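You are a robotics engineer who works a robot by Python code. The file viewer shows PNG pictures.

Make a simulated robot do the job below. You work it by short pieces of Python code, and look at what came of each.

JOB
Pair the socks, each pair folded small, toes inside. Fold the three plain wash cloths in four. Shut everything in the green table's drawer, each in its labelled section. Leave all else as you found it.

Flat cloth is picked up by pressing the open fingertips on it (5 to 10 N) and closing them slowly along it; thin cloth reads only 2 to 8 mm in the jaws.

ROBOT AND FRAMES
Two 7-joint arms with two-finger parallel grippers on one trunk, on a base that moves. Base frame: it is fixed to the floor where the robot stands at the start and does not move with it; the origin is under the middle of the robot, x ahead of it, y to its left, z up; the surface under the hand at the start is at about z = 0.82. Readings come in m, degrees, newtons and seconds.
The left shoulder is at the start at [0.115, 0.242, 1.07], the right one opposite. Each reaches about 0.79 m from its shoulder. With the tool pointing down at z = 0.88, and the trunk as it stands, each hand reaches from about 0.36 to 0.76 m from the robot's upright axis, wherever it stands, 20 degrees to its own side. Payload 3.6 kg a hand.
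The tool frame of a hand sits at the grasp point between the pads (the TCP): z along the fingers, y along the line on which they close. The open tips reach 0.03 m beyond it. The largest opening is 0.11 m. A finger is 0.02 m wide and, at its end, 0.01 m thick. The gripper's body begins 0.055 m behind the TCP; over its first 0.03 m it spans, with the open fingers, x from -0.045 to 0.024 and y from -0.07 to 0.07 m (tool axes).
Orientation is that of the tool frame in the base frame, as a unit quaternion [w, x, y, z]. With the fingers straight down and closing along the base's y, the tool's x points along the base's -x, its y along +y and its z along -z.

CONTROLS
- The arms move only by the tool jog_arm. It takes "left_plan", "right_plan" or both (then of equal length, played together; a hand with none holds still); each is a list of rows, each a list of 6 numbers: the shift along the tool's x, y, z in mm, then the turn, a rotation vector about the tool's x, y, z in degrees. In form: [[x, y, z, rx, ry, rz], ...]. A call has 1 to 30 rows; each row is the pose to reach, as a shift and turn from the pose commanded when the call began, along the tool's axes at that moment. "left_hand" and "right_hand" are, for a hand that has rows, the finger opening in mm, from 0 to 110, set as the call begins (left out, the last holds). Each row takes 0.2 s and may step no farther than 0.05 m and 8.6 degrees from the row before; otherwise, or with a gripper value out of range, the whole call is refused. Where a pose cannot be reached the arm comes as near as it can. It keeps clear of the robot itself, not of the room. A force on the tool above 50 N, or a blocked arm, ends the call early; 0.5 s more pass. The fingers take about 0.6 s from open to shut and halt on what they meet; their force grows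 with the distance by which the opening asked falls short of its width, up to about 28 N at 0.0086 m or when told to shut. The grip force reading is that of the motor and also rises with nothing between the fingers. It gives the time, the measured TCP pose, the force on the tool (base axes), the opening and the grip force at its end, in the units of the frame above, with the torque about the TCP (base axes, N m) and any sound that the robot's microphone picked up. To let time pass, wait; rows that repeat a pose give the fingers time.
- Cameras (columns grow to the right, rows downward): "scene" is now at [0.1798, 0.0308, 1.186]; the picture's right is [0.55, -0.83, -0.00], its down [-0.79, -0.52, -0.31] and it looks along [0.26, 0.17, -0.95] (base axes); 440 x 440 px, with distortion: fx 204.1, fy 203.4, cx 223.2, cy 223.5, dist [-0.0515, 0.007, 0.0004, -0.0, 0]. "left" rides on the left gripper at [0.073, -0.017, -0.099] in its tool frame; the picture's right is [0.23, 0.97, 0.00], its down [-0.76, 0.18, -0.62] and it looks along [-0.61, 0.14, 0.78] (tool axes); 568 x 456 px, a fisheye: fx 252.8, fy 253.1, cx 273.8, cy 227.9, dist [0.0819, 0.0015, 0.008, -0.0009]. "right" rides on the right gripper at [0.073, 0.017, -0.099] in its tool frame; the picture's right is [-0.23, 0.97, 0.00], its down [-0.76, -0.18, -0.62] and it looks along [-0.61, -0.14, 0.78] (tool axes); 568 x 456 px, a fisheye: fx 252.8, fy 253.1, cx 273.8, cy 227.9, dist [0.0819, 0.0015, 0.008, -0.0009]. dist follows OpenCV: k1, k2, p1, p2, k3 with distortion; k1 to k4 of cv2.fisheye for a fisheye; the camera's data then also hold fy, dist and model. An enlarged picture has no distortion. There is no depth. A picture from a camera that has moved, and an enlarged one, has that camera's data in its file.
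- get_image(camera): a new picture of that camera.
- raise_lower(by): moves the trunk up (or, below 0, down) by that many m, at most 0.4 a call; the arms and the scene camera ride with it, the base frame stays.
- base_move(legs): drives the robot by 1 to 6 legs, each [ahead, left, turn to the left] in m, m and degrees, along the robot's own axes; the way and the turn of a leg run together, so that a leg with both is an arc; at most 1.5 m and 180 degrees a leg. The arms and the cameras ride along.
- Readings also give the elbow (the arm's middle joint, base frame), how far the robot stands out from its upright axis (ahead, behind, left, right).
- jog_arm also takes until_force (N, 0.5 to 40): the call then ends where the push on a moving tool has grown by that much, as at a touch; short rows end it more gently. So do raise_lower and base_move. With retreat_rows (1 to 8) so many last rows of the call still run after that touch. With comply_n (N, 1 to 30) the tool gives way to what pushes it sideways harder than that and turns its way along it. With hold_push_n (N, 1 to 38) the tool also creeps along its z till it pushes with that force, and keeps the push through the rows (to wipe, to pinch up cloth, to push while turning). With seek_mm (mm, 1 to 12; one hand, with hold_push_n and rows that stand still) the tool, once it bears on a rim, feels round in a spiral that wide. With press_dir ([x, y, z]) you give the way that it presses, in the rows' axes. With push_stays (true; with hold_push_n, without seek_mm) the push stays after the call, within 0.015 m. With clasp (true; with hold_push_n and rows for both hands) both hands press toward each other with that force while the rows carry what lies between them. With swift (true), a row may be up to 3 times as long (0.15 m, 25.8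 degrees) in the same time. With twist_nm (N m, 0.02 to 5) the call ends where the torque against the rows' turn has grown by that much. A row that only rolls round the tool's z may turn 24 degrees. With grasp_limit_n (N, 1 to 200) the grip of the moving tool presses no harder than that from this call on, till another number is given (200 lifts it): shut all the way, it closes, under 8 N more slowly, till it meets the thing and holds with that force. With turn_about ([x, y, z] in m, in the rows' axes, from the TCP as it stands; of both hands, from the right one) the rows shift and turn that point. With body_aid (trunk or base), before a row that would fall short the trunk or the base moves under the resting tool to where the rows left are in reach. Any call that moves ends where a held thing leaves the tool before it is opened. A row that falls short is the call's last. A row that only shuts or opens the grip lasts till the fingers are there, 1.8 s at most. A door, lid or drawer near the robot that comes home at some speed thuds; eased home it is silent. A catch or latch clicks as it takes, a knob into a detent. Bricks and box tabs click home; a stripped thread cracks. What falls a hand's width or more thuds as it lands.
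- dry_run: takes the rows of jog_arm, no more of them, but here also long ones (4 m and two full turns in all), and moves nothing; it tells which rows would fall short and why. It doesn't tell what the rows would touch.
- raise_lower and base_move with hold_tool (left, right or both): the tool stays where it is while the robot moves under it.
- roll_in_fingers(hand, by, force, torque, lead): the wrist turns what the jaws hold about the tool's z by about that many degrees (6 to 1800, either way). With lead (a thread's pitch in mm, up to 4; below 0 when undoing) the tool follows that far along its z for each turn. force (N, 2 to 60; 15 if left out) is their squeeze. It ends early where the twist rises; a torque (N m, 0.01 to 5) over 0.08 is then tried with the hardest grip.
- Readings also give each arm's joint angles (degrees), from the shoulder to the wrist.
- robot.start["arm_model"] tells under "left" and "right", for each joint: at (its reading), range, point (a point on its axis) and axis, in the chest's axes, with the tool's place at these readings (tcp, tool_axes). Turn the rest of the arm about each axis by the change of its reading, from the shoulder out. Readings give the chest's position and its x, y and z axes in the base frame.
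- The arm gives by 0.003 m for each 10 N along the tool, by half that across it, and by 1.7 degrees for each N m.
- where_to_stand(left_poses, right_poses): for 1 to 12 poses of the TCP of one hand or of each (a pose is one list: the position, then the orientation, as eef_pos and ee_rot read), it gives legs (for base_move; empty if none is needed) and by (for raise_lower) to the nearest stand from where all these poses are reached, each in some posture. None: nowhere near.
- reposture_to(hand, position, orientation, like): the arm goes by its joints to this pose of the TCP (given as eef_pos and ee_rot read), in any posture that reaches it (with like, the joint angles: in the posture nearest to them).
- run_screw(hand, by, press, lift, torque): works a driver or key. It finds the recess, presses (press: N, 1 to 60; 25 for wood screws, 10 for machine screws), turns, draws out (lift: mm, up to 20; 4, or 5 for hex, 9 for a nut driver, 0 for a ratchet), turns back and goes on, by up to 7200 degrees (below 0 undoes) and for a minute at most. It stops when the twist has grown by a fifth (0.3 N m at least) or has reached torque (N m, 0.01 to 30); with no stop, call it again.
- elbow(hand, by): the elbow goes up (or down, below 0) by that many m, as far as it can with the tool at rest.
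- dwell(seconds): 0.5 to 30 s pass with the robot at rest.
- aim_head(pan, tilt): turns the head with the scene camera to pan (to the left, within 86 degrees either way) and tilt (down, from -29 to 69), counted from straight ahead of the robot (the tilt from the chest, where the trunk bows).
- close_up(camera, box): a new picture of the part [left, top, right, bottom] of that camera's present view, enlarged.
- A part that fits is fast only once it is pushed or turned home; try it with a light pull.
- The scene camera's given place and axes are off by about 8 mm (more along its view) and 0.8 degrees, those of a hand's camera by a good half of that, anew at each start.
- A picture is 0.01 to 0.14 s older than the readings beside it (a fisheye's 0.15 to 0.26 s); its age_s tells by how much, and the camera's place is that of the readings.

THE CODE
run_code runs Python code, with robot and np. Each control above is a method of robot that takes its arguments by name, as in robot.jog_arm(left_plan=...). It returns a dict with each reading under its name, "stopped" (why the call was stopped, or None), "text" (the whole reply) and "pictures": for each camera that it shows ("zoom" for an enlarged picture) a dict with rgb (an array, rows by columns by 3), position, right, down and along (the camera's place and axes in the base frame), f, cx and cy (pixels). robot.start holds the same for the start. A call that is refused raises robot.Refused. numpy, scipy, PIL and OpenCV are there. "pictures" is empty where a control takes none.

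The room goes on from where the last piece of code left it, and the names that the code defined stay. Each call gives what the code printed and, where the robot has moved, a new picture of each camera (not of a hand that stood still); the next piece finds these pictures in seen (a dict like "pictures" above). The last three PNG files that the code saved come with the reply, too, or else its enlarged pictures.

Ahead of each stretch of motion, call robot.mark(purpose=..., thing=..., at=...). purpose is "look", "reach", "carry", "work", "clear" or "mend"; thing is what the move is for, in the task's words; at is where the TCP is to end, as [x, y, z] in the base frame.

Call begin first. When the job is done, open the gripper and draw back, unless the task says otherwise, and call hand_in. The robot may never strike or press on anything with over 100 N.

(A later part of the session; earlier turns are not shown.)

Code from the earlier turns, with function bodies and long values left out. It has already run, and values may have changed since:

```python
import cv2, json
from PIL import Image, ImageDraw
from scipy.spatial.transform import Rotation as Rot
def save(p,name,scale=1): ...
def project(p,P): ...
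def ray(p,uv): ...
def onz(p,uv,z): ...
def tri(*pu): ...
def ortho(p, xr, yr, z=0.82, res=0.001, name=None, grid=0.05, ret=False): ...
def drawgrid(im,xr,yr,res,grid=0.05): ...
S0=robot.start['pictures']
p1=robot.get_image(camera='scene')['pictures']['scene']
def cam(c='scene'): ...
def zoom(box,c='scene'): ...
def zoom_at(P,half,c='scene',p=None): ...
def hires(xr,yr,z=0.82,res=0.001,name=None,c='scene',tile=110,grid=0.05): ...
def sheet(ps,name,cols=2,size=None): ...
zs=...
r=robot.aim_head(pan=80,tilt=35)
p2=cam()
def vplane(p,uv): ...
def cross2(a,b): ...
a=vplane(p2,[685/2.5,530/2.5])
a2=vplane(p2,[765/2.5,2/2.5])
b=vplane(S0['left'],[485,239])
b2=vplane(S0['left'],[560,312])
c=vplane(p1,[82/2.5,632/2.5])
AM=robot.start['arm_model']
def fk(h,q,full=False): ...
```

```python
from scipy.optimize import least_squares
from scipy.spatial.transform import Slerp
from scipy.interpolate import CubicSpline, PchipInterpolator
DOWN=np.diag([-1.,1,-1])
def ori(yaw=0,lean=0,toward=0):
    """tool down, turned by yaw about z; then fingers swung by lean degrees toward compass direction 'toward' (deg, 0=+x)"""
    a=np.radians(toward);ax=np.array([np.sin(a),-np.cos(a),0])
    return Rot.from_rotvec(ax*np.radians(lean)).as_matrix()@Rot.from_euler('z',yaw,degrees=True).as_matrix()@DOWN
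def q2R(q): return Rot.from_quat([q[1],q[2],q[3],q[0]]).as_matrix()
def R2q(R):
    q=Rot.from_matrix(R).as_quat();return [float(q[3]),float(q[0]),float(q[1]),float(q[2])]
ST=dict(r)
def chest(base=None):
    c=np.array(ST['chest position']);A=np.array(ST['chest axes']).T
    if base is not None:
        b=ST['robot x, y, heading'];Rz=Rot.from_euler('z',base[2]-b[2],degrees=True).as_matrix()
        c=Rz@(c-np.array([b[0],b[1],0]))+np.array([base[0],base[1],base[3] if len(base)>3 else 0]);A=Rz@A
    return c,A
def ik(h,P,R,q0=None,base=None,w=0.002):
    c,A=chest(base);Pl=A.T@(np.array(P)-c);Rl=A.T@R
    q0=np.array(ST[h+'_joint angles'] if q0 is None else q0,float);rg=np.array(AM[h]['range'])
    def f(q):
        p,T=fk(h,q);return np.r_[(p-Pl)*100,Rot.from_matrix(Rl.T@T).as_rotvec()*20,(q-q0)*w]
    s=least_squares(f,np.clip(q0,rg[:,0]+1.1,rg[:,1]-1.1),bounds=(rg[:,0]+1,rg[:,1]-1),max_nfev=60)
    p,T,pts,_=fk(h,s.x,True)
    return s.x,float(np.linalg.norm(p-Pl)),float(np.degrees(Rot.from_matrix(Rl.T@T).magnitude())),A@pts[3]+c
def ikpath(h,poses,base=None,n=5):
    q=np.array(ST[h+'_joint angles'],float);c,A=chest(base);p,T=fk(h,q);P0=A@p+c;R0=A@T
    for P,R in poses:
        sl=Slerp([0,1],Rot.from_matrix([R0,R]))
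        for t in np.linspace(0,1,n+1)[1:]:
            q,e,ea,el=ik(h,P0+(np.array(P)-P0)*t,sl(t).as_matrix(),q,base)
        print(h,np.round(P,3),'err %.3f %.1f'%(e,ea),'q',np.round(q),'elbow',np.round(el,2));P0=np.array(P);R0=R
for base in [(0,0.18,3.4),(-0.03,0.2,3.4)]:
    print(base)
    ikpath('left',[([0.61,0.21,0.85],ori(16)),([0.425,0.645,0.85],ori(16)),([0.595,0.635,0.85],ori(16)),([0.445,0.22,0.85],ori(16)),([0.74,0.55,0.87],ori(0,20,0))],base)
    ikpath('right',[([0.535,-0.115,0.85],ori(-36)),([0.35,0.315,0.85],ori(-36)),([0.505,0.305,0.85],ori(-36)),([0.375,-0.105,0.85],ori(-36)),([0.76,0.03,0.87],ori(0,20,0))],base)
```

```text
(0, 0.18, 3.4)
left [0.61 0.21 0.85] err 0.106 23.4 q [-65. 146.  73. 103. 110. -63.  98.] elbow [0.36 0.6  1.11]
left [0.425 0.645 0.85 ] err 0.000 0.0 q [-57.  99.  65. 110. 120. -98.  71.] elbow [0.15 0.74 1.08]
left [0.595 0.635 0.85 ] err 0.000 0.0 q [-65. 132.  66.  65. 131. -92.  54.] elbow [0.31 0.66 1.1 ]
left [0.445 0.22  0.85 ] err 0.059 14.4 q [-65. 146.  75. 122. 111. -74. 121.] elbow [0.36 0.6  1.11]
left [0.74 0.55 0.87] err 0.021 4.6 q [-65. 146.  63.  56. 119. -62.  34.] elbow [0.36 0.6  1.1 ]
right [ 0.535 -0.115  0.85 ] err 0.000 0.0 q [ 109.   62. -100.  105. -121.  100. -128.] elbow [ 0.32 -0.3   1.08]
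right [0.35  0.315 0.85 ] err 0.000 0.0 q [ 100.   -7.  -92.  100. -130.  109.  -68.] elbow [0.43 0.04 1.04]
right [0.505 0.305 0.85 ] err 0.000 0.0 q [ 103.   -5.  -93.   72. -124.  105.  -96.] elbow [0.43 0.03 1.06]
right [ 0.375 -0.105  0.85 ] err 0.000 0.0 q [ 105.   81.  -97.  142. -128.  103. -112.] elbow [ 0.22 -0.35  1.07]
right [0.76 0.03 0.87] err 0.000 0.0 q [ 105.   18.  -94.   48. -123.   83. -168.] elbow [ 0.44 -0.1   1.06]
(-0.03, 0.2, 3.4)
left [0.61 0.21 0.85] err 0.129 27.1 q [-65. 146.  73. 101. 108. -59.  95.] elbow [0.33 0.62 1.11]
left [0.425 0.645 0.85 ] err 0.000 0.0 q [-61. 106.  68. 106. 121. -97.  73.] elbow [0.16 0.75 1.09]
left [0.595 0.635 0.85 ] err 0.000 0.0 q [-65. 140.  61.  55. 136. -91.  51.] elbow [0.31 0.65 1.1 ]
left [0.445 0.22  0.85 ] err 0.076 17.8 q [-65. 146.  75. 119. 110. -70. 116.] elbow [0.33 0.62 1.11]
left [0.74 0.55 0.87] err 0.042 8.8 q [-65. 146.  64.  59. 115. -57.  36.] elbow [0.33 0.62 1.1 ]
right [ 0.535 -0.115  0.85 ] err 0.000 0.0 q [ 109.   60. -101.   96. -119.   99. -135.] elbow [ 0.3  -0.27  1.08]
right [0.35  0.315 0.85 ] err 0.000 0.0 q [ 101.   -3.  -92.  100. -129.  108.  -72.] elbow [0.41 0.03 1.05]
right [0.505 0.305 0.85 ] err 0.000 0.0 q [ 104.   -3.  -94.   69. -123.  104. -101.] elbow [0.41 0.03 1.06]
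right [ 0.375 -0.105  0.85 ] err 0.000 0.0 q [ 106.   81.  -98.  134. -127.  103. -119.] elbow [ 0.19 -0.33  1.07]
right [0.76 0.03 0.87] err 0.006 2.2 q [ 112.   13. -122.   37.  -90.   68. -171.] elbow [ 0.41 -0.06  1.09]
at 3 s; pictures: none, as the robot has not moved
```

```python
rng=np.random.default_rng(0)
def families(h,P,R,base=None,n=40):
    rg=np.array(AM[h]['range']);out=[]
    for k in range(n):
        q,e,ea,el=ik(h,P,R,rng.uniform(rg[:,0],rg[:,1]),base,w=0.0005)
        if e<0.001 and ea<0.3: out.append((q,el,np.minimum(q-rg[:,0],rg[:,1]-q).min()))
    out.sort(key=lambda a:-a[2])
    for q,el,m in out[:14]: print(np.round(q),np.round(el,2),round(m))
base=(0,0.18,3.4)
families('left',[0.5,0.4,0.85],ori(0),base)
print()
families('left',[0.61,0.21,0.85],ori(16),base)
print()
families('right',[0.5,-0.04,0.85],ori(0),base)
def rows_for(h,poses,P0=None,R0=None):
    P0=np.array(ST[h+'_eef_pos']) if P0 is None else P0;R0=q2R(ST[h+'_ee_rot']) if R0 is None else R0
    return [[round(float(v),2) for v in np.r_[R0.T@(np.array(P)-P0)*1000,Rot.from_matrix(R0.T@R).as_rotvec(degrees=True)]] for P,R in poses]
print(robot.dry_run(left_plan=rows_for('left',[([0.61,0.0,0.88],ori(13)),([0.425,0.44,0.88],ori(13)),([0.445,0.01,0.88],ori(13))]))['text'])
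```

```text
[  86.   41.  -71.  107.  122. -125.  103.] [0.33 0.63 1.  ] 37
[  93.   42.  -80.  107.  120. -116.   99.] [0.33 0.64 1.02] 37
[  99.   43.  -87.  107.  120. -109.   96.] [0.33 0.64 1.04] 37
[ 100.   43.  -88.  107.  120. -109.   96.] [0.33 0.64 1.05] 37
[ 110.   42. -102.  107.  120.  -97.   90.] [0.34 0.63 1.09] 37
[ 115.   41. -108.  107.  121.  -92.   88.] [0.34 0.63 1.1 ] 37
[ 115.   41. -108.  107. -113.   91. -146.] [0.34 0.63 1.11] 26
[ 104.   43.  -94.  107. -125.  104. -152.] [0.33 0.64 1.06] 20
[ 132.   33. -131.  107.  -93.   71. -142.] [0.34 0.6  1.18] 16
[-65. 139.  72. 107. 121. -92.  88.] [0.34 0.63 1.1 ] 1
[ -49.  146.   50.  107.  -95.   72. -142.] [0.34 0.6  1.17] 1
[ -49.  146.   50.  107.  -95.   72. -142.] [0.34 0.6  1.17] 1
[-49. 146.  50. 107. 125. -72.  78.] [0.34 0.6  1.17] 1
[  68.   32.  -45.  107.  136. -163.  126.] [0.32 0.59 0.92] 1

[ 102.   -0.  -90.   56.  121. -107.  102.] [0.41 0.42 1.05] 23
[ 104.   -0.  -93.   56.  123. -104.  101.] [0.41 0.42 1.06] 23
[ 100.   -0.  -86.   56. -132.  110. -147.] [0.41 0.42 1.04] 23
[ 105.   -0.  -97.   56.  125. -102.  100.] [0.41 0.42 1.07] 23
[ 109.   -1. -105.   56. -108.   96. -141.] [0.41 0.42 1.08] 22
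[ 112.   -2. -110.   56.  134.  -92.   95.] [0.41 0.41 1.09] 21
[ 112.   -2. -110.   56.  135.  -92.   95.] [0.41 0.41 1.1 ] 21
[  89.   -3.  -64.   56.  106. -127.  110.] [0.4  0.41 1.  ] 20
[ 115.   -3. -117.   56.  -91.   87. -140.] [0.41 0.41 1.11] 20
[ 118.   -5. -123.   56.  -83.   83. -140.] [0.41 0.4  1.12] 18
[ 118.   -5. -124.   56.  -82.   83. -140.] [0.41 0.4  1.12] 18
[ 119.   -6. -126.   56.  -79.   82. -140.] [0.4  0.4  1.13] 17
[ 120.   -7. -129.   56.  -75.   80. -141.] [0.4  0.39 1.13] 16
[  83.   -7.  -51.   56.   99. -138.  112.] [0.39 0.39 0.97] 16

[ 109.   56. -100.  115.  119. -100.   93.] [ 0.34 -0.28  1.08] 29
[  80.   53.  -64.  115.  123. -126.  105.] [ 0.34 -0.27  0.99] 29
[  76.   52.  -59.  115.  124. -131.  107.] [ 0.33 -0.27  0.98] 29
[ 119.   54. -112.  115. -115.   91. -144.] [ 0.35 -0.28  1.11] 28
[ 128.   51. -124.  115. -108.   83. -142.] [ 0.35 -0.27  1.14] 23
[ -45.  133.   46.  115. -100.   74. -140.] [ 0.35 -0.25  1.17] 14
[  87.   55.  -74.  115. -138.  118. -158.] [ 0.34 -0.28  1.02] 14
[  62.   44.  -40.  115.  135. -157.  123.] [ 0.33 -0.24  0.92] 7
[  77.   52.  -60.  115. -150.  129. -166.] [ 0.34 -0.27  0.98] 6
[-32. 146.  26. 115. 128. -54.  69.] [ 0.35 -0.2   1.23] 1
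[-32. 146.  26. 115. 128. -54.  69.] [ 0.35 -0.2   1.23] 1
[ -32.  146.   26.  115.  -80.   54. -140.] [ 0.35 -0.2   1.23] 1
[ -32.  146.   26.  115.  -80.   54. -140.] [ 0.35 -0.2   1.23] 1
[-32. 146.  26. 115. 128. -54.  69.] [ 0.35 -0.2   1.23] 1
left hand would fall short: row 1, 2, 3 (row 1: joint 1, 2 at its end (1 is at the shoulder); short by 0.159 m and 5.0 degrees; the last pose is in reach with the trunk moved by -0.15 m; with body_aid the robot looks for a place from which the rows are in reach)
at 3 s; pictures: scene
```

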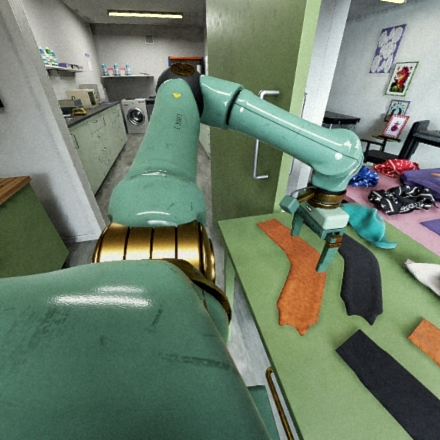

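```python
Pt=np.array([0.52,0.38,0.98]);Rt=ori(100)
qt,e,ea,el=ik('left',Pt,Rt,[100,43,-88,107,120,-109,0]);print(qt,e,ea,el)
q0=np.array(ST['left_joint angles']);c,A=chest()
for t in np.linspace(0,1,9):
    p,T,pts,_=fk('left',q0+(qt-q0)*t,True);print(np.round(A@p+c,3),np.round((A@T)[:,2],2),np.round(A@pts[3]+c,2))
print(robot.dry_run(right_plan=rows_for('right',[([0.50,0.05,0.96],ori(-60)),([0.50,0.10,0.98],ori(-125))]))['text'])
```

```text
[  88.9582   59.2625  -48.6225   97.5725  157.9271 -163.     -152.7162] 1.3814729323332111e-05 0.0063782074045039576 [0.2914 0.4988 1.038 ]
[0.403 0.399 0.929] [-0.  0. -1.] [0.16 0.52 1.21]
[0.398 0.423 0.934] [-0.01 -0.04 -1.  ] [0.14 0.54 1.17]
[0.396 0.437 0.934] [-0.03 -0.09 -1.  ] [0.13 0.55 1.13]
[0.399 0.442 0.93 ] [-0.05 -0.14 -0.99] [0.13 0.55 1.1 ]
[0.411 0.44  0.927] [-0.07 -0.17 -0.98] [0.15 0.55 1.07]
[0.43  0.431 0.928] [-0.09 -0.18 -0.98] [0.18 0.55 1.04]
[0.455 0.418 0.936] [-0.09 -0.15 -0.98] [0.21 0.54 1.03]
[0.486 0.401 0.953] [-0.06 -0.09 -0.99] [0.25 0.52 1.03]
[0.52 0.38 0.98] [-0.  0. -1.] [0.29 0.5  1.04]
every row is in reach
at 3 s; pictures: scene
```

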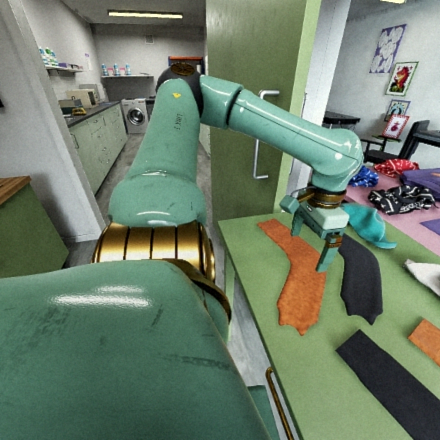

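```python
H2=hires((0.2,0.7),(0.25,0.9),name='h2.png',res=0.0008)
ortho(S0['left'],(0.2,0.7),(0.25,0.9),res=0.0008,name='ol.png')
zd=zoom([230,70,340,230]);save(zd,'zd.png',2)
```

```text
at 3 s; pictures: h2.png, ol.png, zd.png
```

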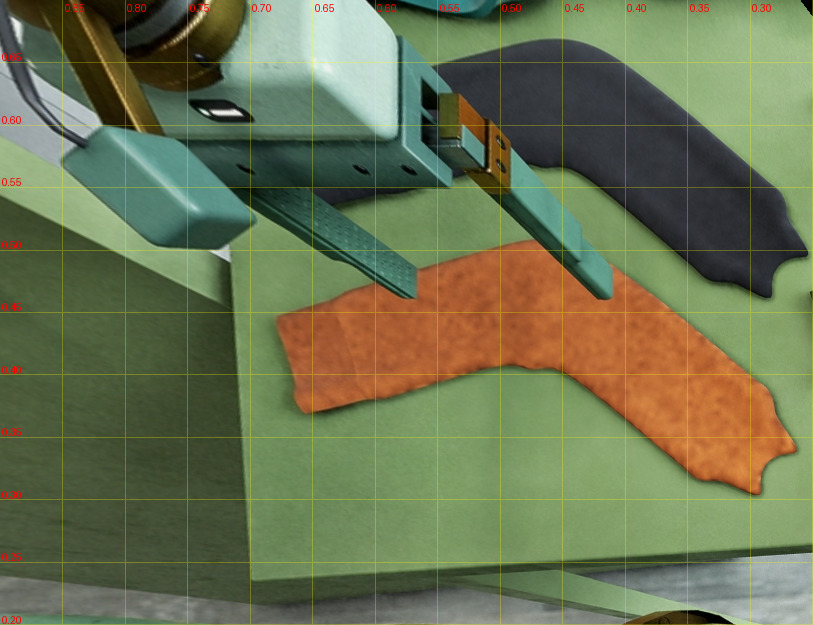

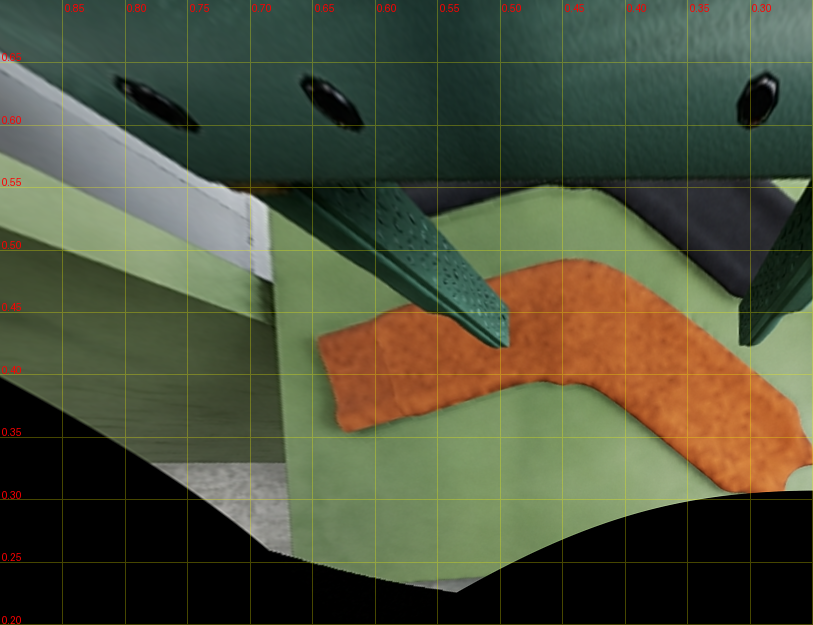

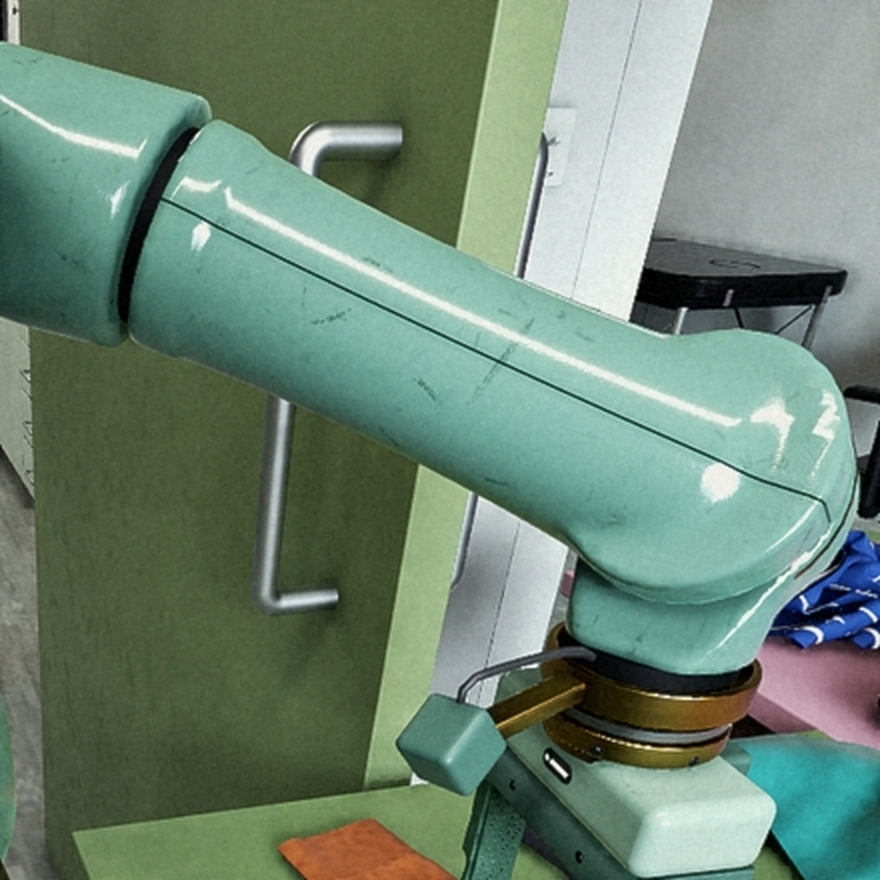

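```python
def upd(r):
    global ST
    ST.update({k:v for k,v in r.items() if k not in('pictures',)});return r
def brief(r):
    s='t=%.1f '%r['time_s']
    for h in('left','right'):
        if h+'_eef_pos' in r: s+='\n %s P%s F%s w%.4f g%.1f q%s el%s'%(h[0].upper(),r[h+'_eef_pos'],r[h+'_force'],r[h+'_width'],r[h+'_grip_force'],[int(round(x)) for x in r[h+'_joint angles']],[round(x,2) for x in r[h+'_elbow']])
    if r.get('stopped'): s+='\n STOPPED: %s'%r['stopped']
    known=('time_s','left_','right_','trunk travel','robot x','stands out','chest ','head pan')
    ex=[l for l in r['text'].split('\n') if l and not l.startswith(known)]
    if ex: s+='\n '+' | '.join(ex)
    print(s)
Pt=np.array([0.54,0.30,0.96]);Rt=ori(-77)
qt,e,ea,el=ik('left',Pt,Rt,[100,43,-88,107,120,-109,20]);print(qt,e,ea,el)
q0=np.array(ST['left_joint angles']);c,A=chest();zmin=9
for t in np.linspace(0,1,9):
    p,T,pts,_=fk('left',q0+(qt-q0)*t,True);print(np.round(A@p+c,3),np.round((A@T)[:,2],2),np.round(A@pts[3]+c,2));zmin=min(zmin,(A@p+c)[2])
assert zmin>0.9
robot.mark(purpose='reach',thing='far dark sock, cuff',at=Pt.tolist())
r=upd(robot.reposture_to(hand='left',position=Pt.tolist(),orientation=R2q(Rt),like=[float(x) for x in qt]));brief(r)
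robot.mark(purpose='reach',thing='far dark sock',at=[0.52,0.51,0.96])
r=upd(robot.base_move(legs=[[0.0,0.18,3.6]]));print(r['text'])
r=upd(robot.aim_head(pan=10,tilt=48));
p3=cam();save(p3,'s3.png',2)
```

```text
[ 112.9599   54.4334  -85.8113   98.4389  139.0317 -123.7301   10.7555] 2.986504706949822e-06 0.0013008151235465303 [0.318  0.4787 1.0991]
[0.403 0.399 0.929] [-0.  0. -1.] [0.16 0.52 1.21]
[0.401 0.423 0.925] [ 0.03 -0.08 -1.  ] [0.13 0.54 1.17]
[0.405 0.43  0.913] [ 0.04 -0.17 -0.99] [0.12 0.55 1.12]
[0.418 0.422 0.9  ] [ 0.04 -0.25 -0.97] [0.13 0.55 1.08]
[0.438 0.401 0.892] [ 0.01 -0.3  -0.95] [0.16 0.55 1.05]
[0.463 0.373 0.893] [-0.02 -0.31 -0.95] [0.2  0.54 1.04]
[0.49  0.344 0.904] [-0.04 -0.26 -0.96] [0.24 0.53 1.04]
[0.516 0.318 0.926] [-0.04 -0.16 -0.99] [0.29 0.5  1.06]
[0.54 0.3  0.96] [ 0.  0. -1.] [0.32 0.48 1.1 ]
Traceback (most recent call last):
  File "code11", line 19, in <module>
    assert zmin>0.9
           ^^^^^^^^
AssertionError
at 3 s; pictures: none, as the robot has not moved
```

```python
Pt=np.array([0.54,0.31,1.0]);Rt=ori(-77)
qt,e,ea,el=ik('left',Pt,Rt,[115,43,-92,107,130,-115,10]);print(qt,e,ea,el)
zmin=9
for t in np.linspace(0,1,9):
    p,T,pts,_=fk('left',q0+(qt-q0)*t,True);zmin=min(zmin,(A@p+c)[2])
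print(zmin);assert zmin>0.90
robot.mark(purpose='reach',thing='far dark sock, cuff',at=Pt.tolist())
r=upd(robot.reposture_to(hand='left',position=Pt.tolist(),orientation=R2q(Rt),like=[float(x) for x in qt]));brief(r)
robot.mark(purpose='reach',thing='far dark sock',at=[0.52,0.52,1.0])
r=upd(robot.base_move(legs=[[0.0,0.18,3.6]]));print(r['text'])
r=upd(robot.aim_head(pan=10,tilt=48));
p3=cam();save(p3,'s3.png',2)
```

```text
[ 123.6386   54.2112  -93.4573   95.5057  145.5352 -124.8132    8.7771] 2.45464257829374e-06 0.0011187989964151178 [0.3112 0.4779 1.1329]
0.9039496591886873
t=7.6 
 L P[0.5404, 0.3105, 0.9999] F[-0.6, 0.0, 0.1] w0.1100 g0.0 q[123, 54, -93, 96, 145, -125, 9] el[0.31, 0.48, 1.13]
 R P[0.4856, -0.027, 0.8953] F[0.2, -0.1, 0.2] w0.1100 g0.0 q[112, 18, -95, 100, -117, 104, -130] el[0.42, -0.31, 1.1]
time_s: 9.8
left_eef_pos: [0.5141, 0.5241, 0.9999]
left_ee_rot: [0.001, 0.597, 0.802, 0.0]
left_force: [-0.4, 0.4, 0.0]
left_torque: [-0.05, -0.05, 0.0]
left_width: 0.11
left_grip_force: 0.1
left_joint angles: [122.9, 54.4, -92.6, 95.7, 145.3, -125.2, 9.4]
left_elbow: [0.275, 0.678, 1.1319]
right_eef_pos: [0.4805, 0.1841, 0.8953]
right_ee_rot: [-0.003, -0.028, 1.0, 0.001]
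right_force: [0.4, 0.0, 0.0]
right_torque: [0.01, 0.06, 0.0]
right_width: 0.11
right_grip_force: 0.1
right_joint angles: [111.9, 17.6, -95.0, 100.5, -116.6, 103.7, -129.8]
right_elbow: [0.4309, -0.1011, 1.1029]
trunk travel left (down, up): [-0.189, 0.574]
robot x, y, heading: [-0.0062, 0.1824, 3.3]
stands out: [0.61, 0.28, 0.55, 0.36]
chest position: [0.0897, 0.1874, 1.076]
chest axes: [[0.9625, 0.059, -0.2646], [-0.0612, 0.9981, -0.0002], [0.2641, 0.0164, 0.9644]]
head pan, tilt: [80.0, 35.1]
at 12 s; pictures: scene, right, left, s3.png
```

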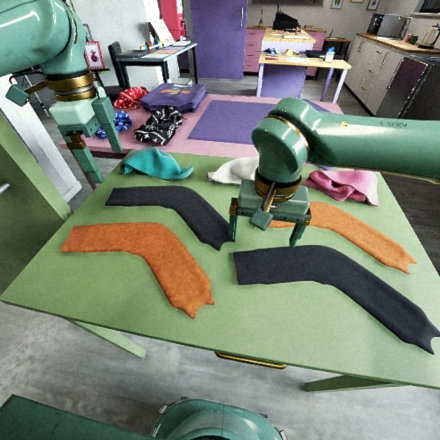

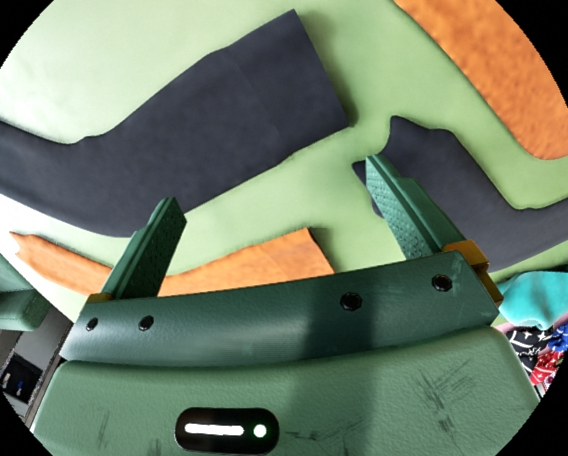

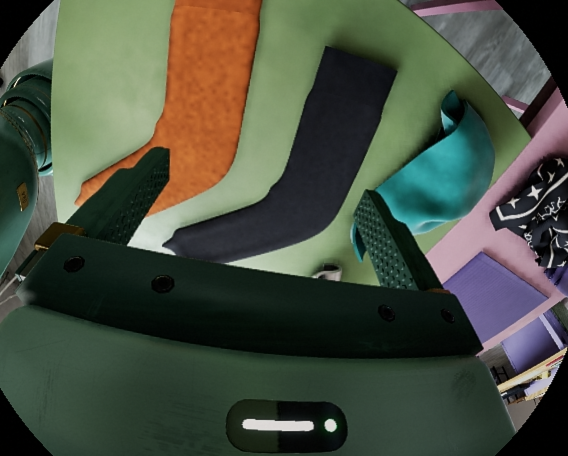

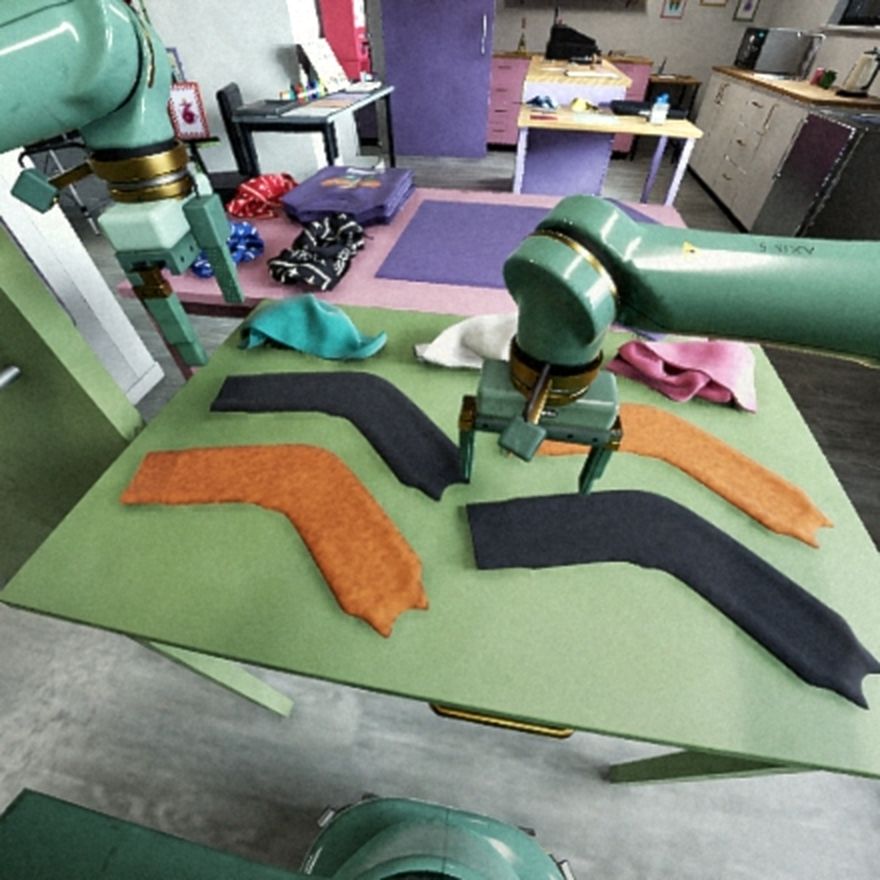

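```python
L3=cam('left');R3=cam('right');ST3=dict(ST)
print(cross2(vplane(p2,[685/2.5,530/2.5]),vplane(p3,[127/2,441/2])),onz(p3,[[135/2,437/2]],0))
H3=hires((0.2,0.95),(-0.25,0.8),name='h3.png',res=0.0008)
def tipP(h,s,st=None,dx=0):
    st=st or ST;R=q2R(st[h+'_ee_rot']);return np.array(st[h+'_eef_pos'])+R@np.array([dx,s*(st[h+'_width']/2+0.005),0.03])
ZT=[];ims=[]
for h in('left','right'):
    for s_ in(-1,1):
        z=zoom_at(tipP(h,s_),20,p=p3);ZT.append(z)
        I=Image.fromarray(z['rgb']);D=ImageDraw.Draw(I);R=q2R(ST[h+'_ee_rot']);P=np.array(ST[h+'_eef_pos'])
        cs=[P+R@np.array([a,s_*b,0.03]) for a,b in[(-.01,.055),(.01,.055),(.01,.065),(-.01,.065),(-.01,.055)]]
        D.line([tuple(u) for u in project(z,cs)],fill=(255,0,0));ims.append(np.array(I));print(h,s_,project(z,cs)[:4].round(0).tolist(),z['f'])
sheet(ims,'tips.png')
```

```text
[-0.4434 -1.1026] [[1.0194 1.759  0.    ]]
left -1 [[283.0, 206.0], [174.0, 210.0], [155.0, 244.0], [266.0, 240.0]] 2106.5
left 1 [[264.0, 233.0], [171.0, 235.0], [185.0, 212.0], [276.0, 209.0]] 2115.4
right -1 [[184.0, 179.0], [189.0, 262.0], [242.0, 270.0], [236.0, 186.0]] 2194.5
right 1 [[250.0, 187.0], [237.0, 266.0], [186.0, 259.0], [200.0, 179.0]] 2233.7
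at 12 s; pictures: h3.png, tips.png
```

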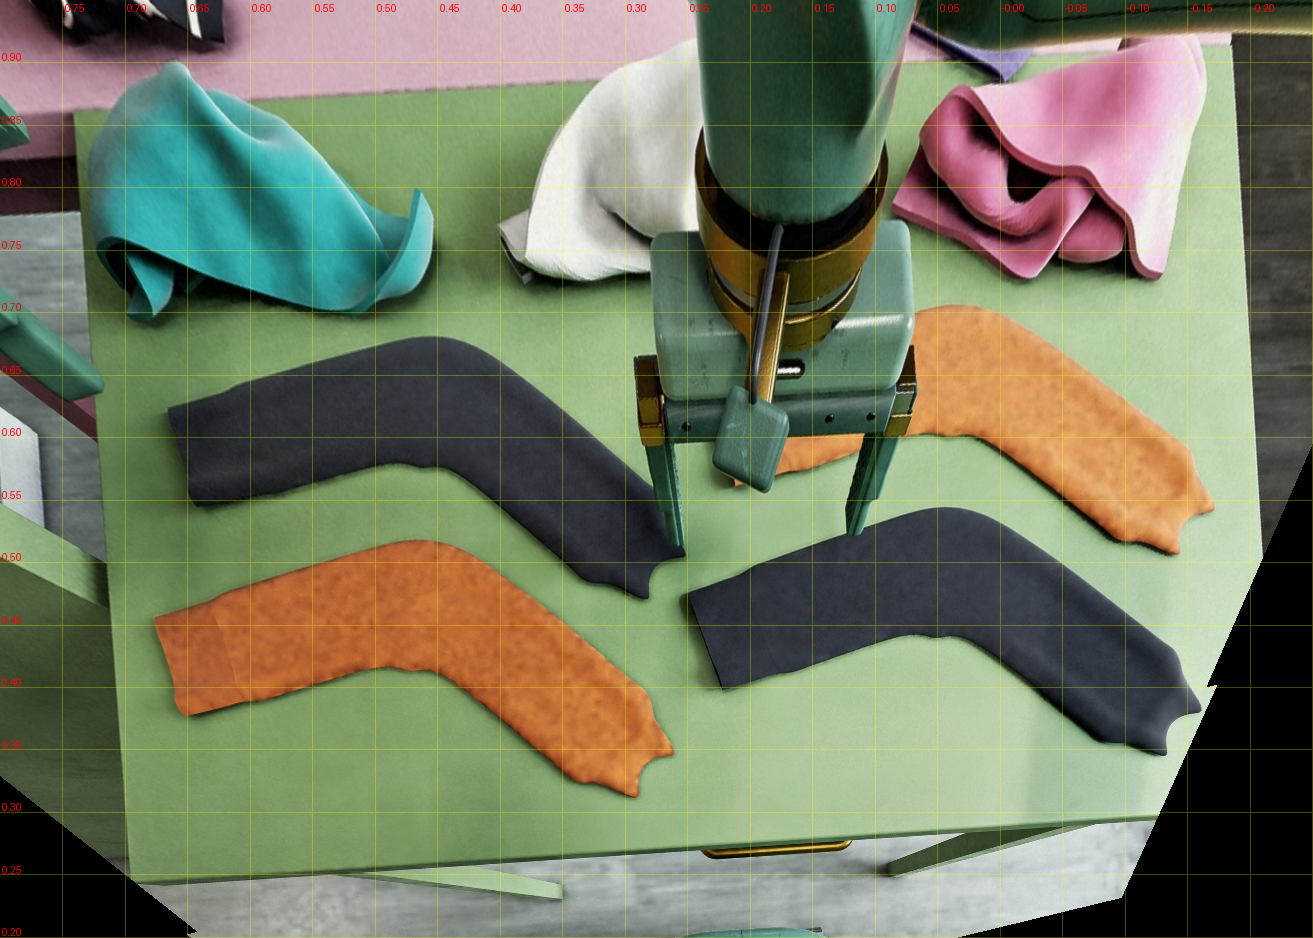

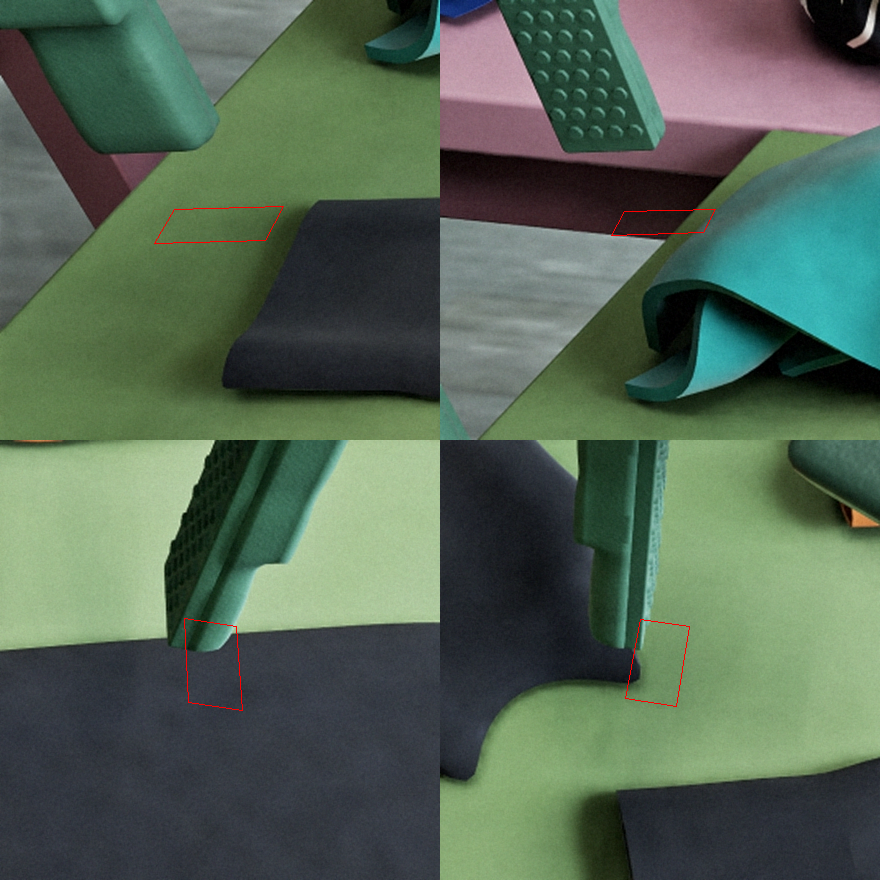

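```python
def marktips(p,h,st,scale=2):
    I=Image.fromarray(p['rgb']).resize((p['rgb'].shape[1]*scale,p['rgb'].shape[0]*scale),Image.LANCZOS);D=ImageDraw.Draw(I)
    R=q2R(st[h+'_ee_rot']);P=np.array(st[h+'_eef_pos']);w=st[h+'_width']/2
    for s_ in(-1,1):
        cs=[P+R@np.array([a,s_*b,0.03]) for a,b in[(-.01,w),(.01,w),(.01,w+.01),(-.01,w+.01),(-.01,w)]]
        u=(project(p,cs)+0.5)*scale-0.5;D.line([tuple(x) for x in u],fill=(255,0,0));print(h,s_,u[:2].round(0).tolist())
    return I
marktips(L3,'left',ST).save('a.png');marktips(R3,'right',ST).save('b.png');save(S0['right'],'c.png',2)
```

```text
left -1 [[360.0, 378.0], [362.0, 317.0]]
left 1 [[704.0, 445.0], [730.0, 394.0]]
right -1 [[388.0, 443.0], [362.0, 392.0]]
right 1 [[732.0, 376.0], [730.0, 315.0]]
at 12 s; pictures: a.png, b.png, c.png
```

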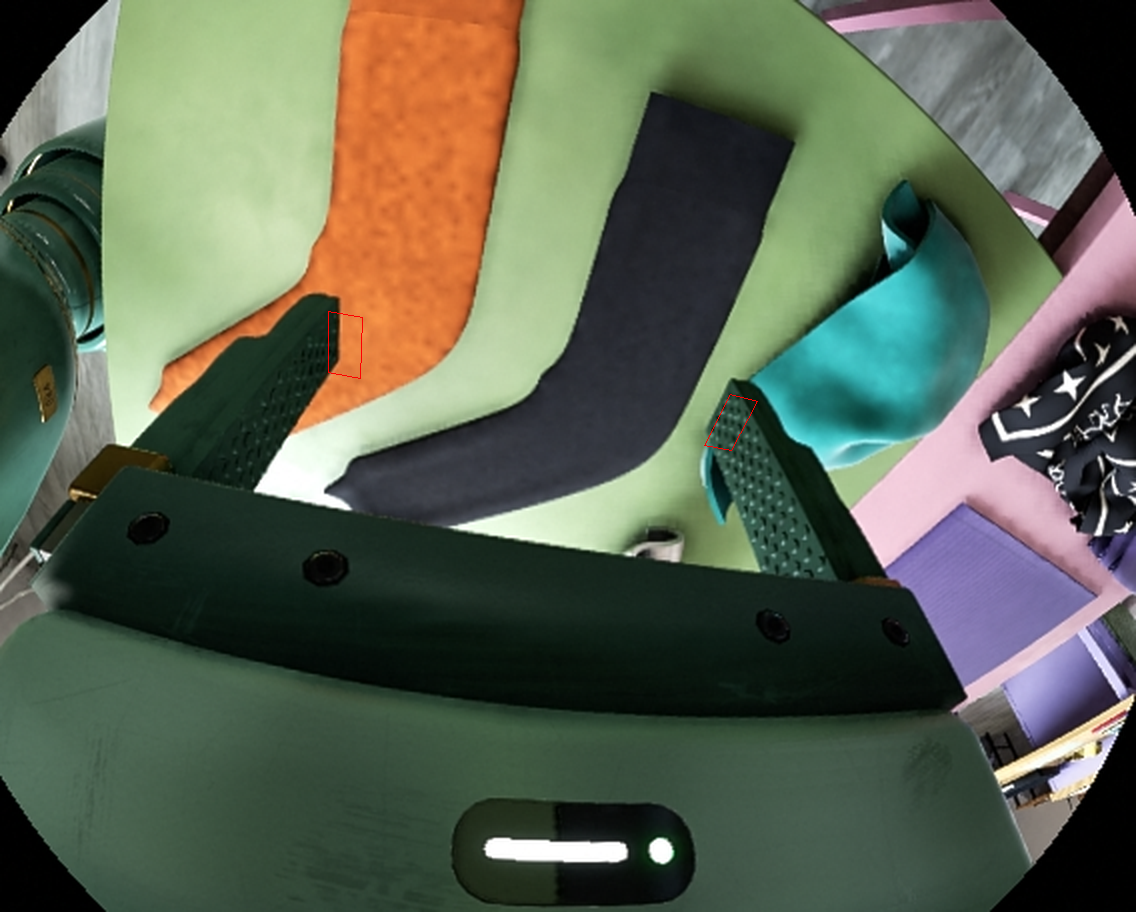

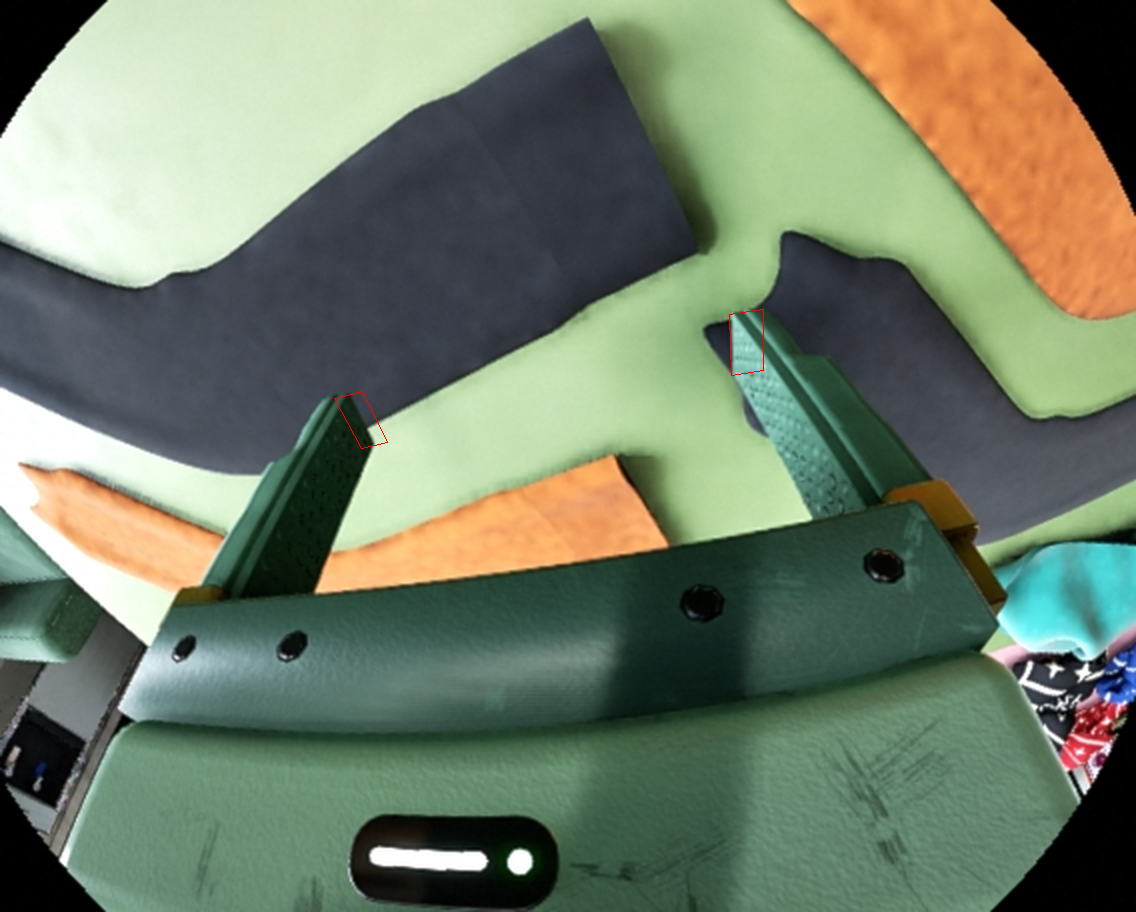

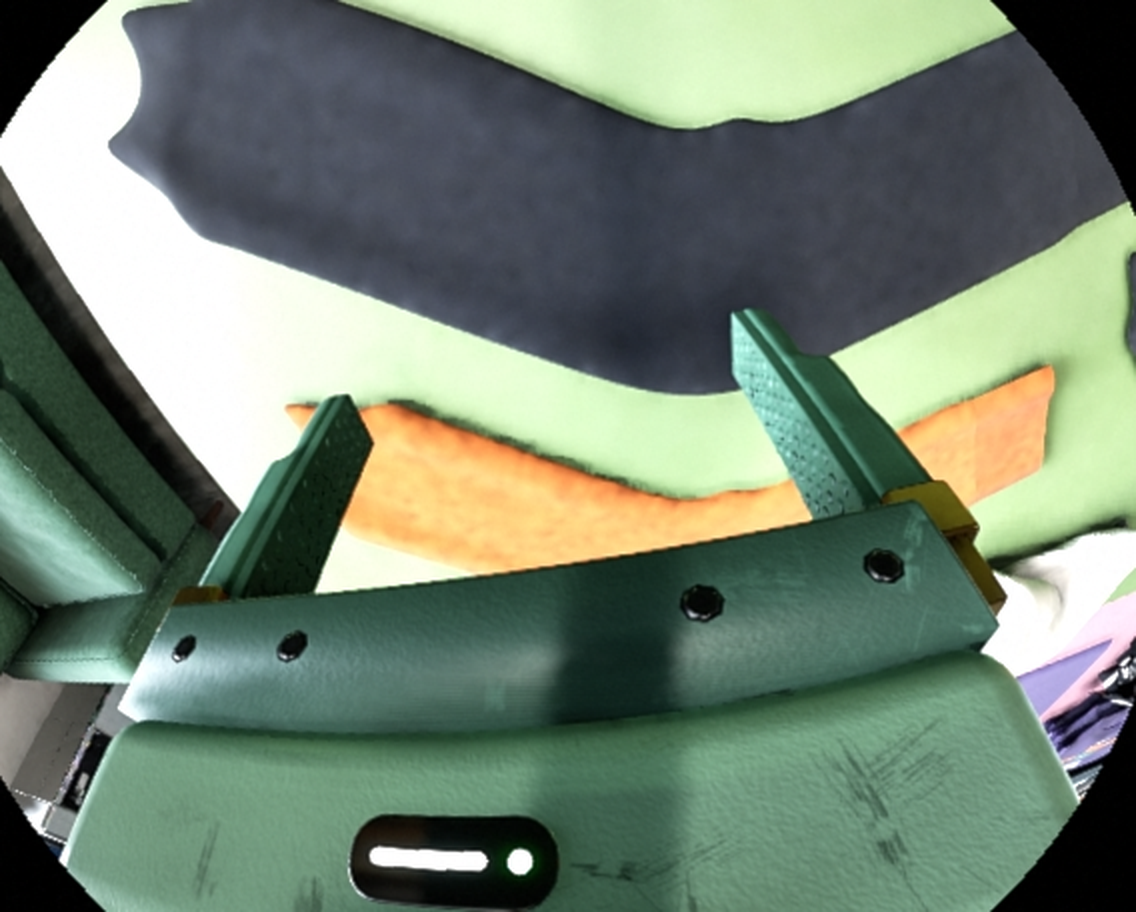

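```python
def camray(p,d):
    M=np.array([p['right'],p['down'],p['along']]);v=M@d;return v/np.linalg.norm(v)
OBS=[]  # (camera, picture, ray in camera frame, feature or (hand,key,point), stand, sigma rad)
def add_ortho(p,stand,x1,y1,res,feats,sig=0.002,c='scene'):
    for k,(col,row) in feats.items():
        OBS.append((c,p,camray(p,np.array([x1-row*res,y1-col*res,0.82])-p['position']),k,stand,sig))
def add_px(c,p,stand,feats,scale=2,sig=0.004):
    for k,uv in feats: OBS.append((c,p,camray(p,ray(p,(np.array(uv)+0.5)/scale-0.5)[0]),k,stand,sig))
add_ortho(p1,0,0.98,0.8,0.0008,dict(Acf=(679,633),Acn=(712,730),At1=(1196,750),At2=(1160,796),Ct1=(667,795),Ct2=(630,838),Ccf=(142,660),Bt1=(677,596),Bt2=(640,639),Dcf=(690,432),Dcn=(724,527),Dt1=(1208,550),Dt2=(1173,595)))
add_ortho(p2,0,0.7,0.9,0.0008,dict(Ccf=(276,318),Ct1=(797,451),Ct2=(759,494),Bt1=(808,253),Bt2=(771,298),TNL=(251,580)))
add_ortho(S0['scene'],0,0.95,0.75,0.001,dict(Ccf=(61,492),Ct1=(479,601),Ct2=(449,634),Bt1=(488,441),Bt2=(458,476),Acf=(491,472),Acn=(516,548),At1=(902,566),At2=(874,602),Dcf=(500,311),Dcn=(526,386),Dt1=(913,407),Dt2=(885,442),TNL=(44,702),TNR=(964,646)),0.003)
add_ortho(p3,1,0.95,0.8,0.0008,dict(Ccf=(154,619),Ct1=(674,754),Ct2=(637,797),Bt1=(685,555),Bt2=(647,598),Bcf=(168,408),Bcn=(195,506),Acf=(685,594),Acn=(722,689),At1=(1201,710),At2=(1165,755),Dcn=(735,487),Dt1=(1214,509),Dt2=(1178,554),TNL=(130,882),TFL=(74,113),TFR=(1232,44)))
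add_px('left',S0['left'],0,[('Ct1',(204,60)),('Ccf',(940,448)),('Acf',(199,334)),('Acn',(130,176))])
add_px('right',S0['right'],0,[('At1',(109,146)),('At2',(123,17)),('Dt2',(286,407)),('Dcn',(1052,366)),('Dcf',(1042,467))])
add_px('left',L3,1,[('Bcn',(652,93)),('Bcf',(795,143)),('Bt2',(325,491)),('Ct2',(149,406)),('TFL',(1062,279))])
add_px('right',R3,1,[('Acn',(588,17)),('Acf',(698,252)),('Bt2',(787,232)),('Bt1',(704,328)),('Dcn',(615,455)),('Dt2',(19,464))])
def tc(h,s_,a,st): return np.array(st[h+'_eef_pos'])+q2R(st[h+'_ee_rot'])@np.array([a,s_*st[h+'_width']/2,0.03])
add_px('left',L3,1,[(('own',tc('left',-1,-.01,ST3)),(339,360)),(('own',tc('left',-1,.01,ST3)),(339,298)),(('own',tc('left',1,-.01,ST3)),(707,430)),(('own',tc('left',1,.01,ST3)),(730,380))])
add_px('right',R3,1,[(('own',tc('right',-1,-.01,ST3)),(373,443)),(('own',tc('right',-1,.01,ST3)),(349,395)),(('own',tc('right',1,-.01,ST3)),(732,373)),(('own',tc('right',1,.01,ST3)),(731,314))])
for z,h,s_,a,uv in[(ZT[0],'left',-1,-.01,(219,120)),(ZT[1],'left',1,-.01,(217,149)),(ZT[1],'left',1,.01,(125,151)),(ZT[2],'right',-1,.01,(167,205)),(ZT[2],'right',-1,-.01,(165,125)),(ZT[3],'right',1,.01,(204,210))]:
    add_px('scene',z,1,[((h,tc(h,s_,a,ST3)),uv)],1,0.002)
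def solve(ztab=None):
    names=sorted({o[3] for o in OBS if isinstance(o[3],str)});F0={}
    for o in OBS:
        if isinstance(o[3],str) and o[3] not in F0:
            M=np.array([o[1]['right'],o[1]['down'],o[1]['along']]);d=o[2]@M;F0[o[3]]=(o[1]['position']+d*(0.82-o[1]['position'][2])/d[2])[:2]
    ci={'scene':0,'left':6,'right':12}
    def f(x):
        res=[];zt=0.82+x[21]
        for c,p,v,k,stand,sig in OBS:
            M=np.array([p['right'],p['down'],p['along']]);e=x[ci[c]:ci[c]+6]
            o=p['position']+e[:3]@M;d=Rot.from_rotvec(e[3:]).apply(v)@M
            if isinstance(k,str):
                i=names.index(k);X=np.r_[x[28+2*i:30+2*i],zt+(0 if k[0]=='T' else 0.004)]
                if stand==0: X=X+np.array([x[18]-x[20]*X[1],x[19]+x[20]*X[0],0])
                if c!='scene': o=o+(x[22:25] if c=='left' else x[25:28])
            elif k[0]=='own': X=k[1]
            else: X=k[1]+(x[22:25] if k[0]=='left' else x[25:28])
            w=X-o;w/=np.linalg.norm(w);res+=list(np.cross(w,d)/sig)
        res+=list(x[0:3]/0.008)+list(x[3:6]/0.014)+list(x[6:9]/0.004)+list(x[9:12]/0.008)+list(x[12:15]/0.004)+list(x[15:18]/0.008)
        res+=[x[18]/0.003,x[19]/0.003,x[20]/0.004,x[21]/0.01 if ztab is None else (zt-ztab)/0.001]+list(x[22:28]/0.002)
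        return np.array(res)
    x0=np.r_[np.zeros(28),np.ravel([F0[n] for n in names])]
    s=least_squares(f,x0,loss='soft_l1',x_scale=0.01);x=s.x
    print('rms',np.sqrt(np.mean(s.fun**2)));
    for c in ci: print(c,x[ci[c]:ci[c]+3]*1000,np.degrees(x[ci[c]+3:ci[c]+6]))
    print('stand',x[18:21],'ztab',0.82+x[21],'tool offs',x[22:28]*1000)
    rr=np.linalg.norm(s.fun[:3*len(OBS)].reshape(-1,3),axis=1)
    print([(OBS[i][0],OBS[i][3] if isinstance(OBS[i][3],str) else OBS[i][3][0],OBS[i][4],round(rr[i],1)) for i in np.argsort(-rr)[:8]])
    return {c:x[ci[c]:ci[c]+6] for c in ci},{n:x[28+2*i:30+2*i] for i,n in enumerate(names)},0.82+x[21]
CAL,FEAT,ZTAB=solve()
print(FEAT)
```

```text
rms 0.5367182919519838
scene [4.0735 9.1658 6.4627] [-0.5771  0.2335 -0.1193]
left [4.5835 2.2515 8.133 ] [-0.6205 -0.6054 -0.1273]
right [ 3.5793 -1.0866  6.2251] [-0.0555 -0.4294 -0.3531]
stand [ 0.0006 -0.0003  0.0004] ztab 0.8172297927106817 tool offs [ 0.3689  0.7954  1.1693 -2.0771  0.0623 -0.1085]
[('scene', 'Acf', 1, np.float64(2.3)), ('left', 'Ccf', 0, np.float64(2.2)), ('scene', 'Bcn', 1, np.float64(1.9)), ('left', 'own', 1, np.float64(1.9)), ('right', 'own', 1, np.float64(1.8)), ('right', 'own', 1, np.float64(1.7)), ('scene', 'Acn', 0, np.float64(1.7)), ('left', 'Ct1', 0, np.float64(1.5))]
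{'Acf': array([0.4613, 0.2411]), 'Acn': array([0.3866, 0.2148]), 'At1': array([ 0.372 , -0.1575]), 'At2': array([ 0.337 , -0.1298]), 'Bcf': array([0.6002, 0.6362]), 'Bcn': array([0.5248, 0.6136]), 'Bt1': array([0.4904, 0.2426]), 'Bt2': array([0.4574, 0.2721]), 'Ccf': array([0.439 , 0.6486]), 'Ct1': array([0.3377, 0.2519]), 'Ct2': array([0.3045, 0.2806]), 'Dcf': array([0.6145, 0.2313]), 'Dcn': array([0.5429, 0.2051]), 'Dt1': array([ 0.5268, -0.1671]), 'Dt2': array([ 0.4923, -0.1396]), 'TFL': array([0.8279, 0.7098]), 'TFR': array([ 0.889, -0.182]), 'TNL': array([0.2391, 0.674 ]), 'TNR': array([ 0.2965, -0.2211])}
at 12 s; pictures: none, as the robot has not moved
```

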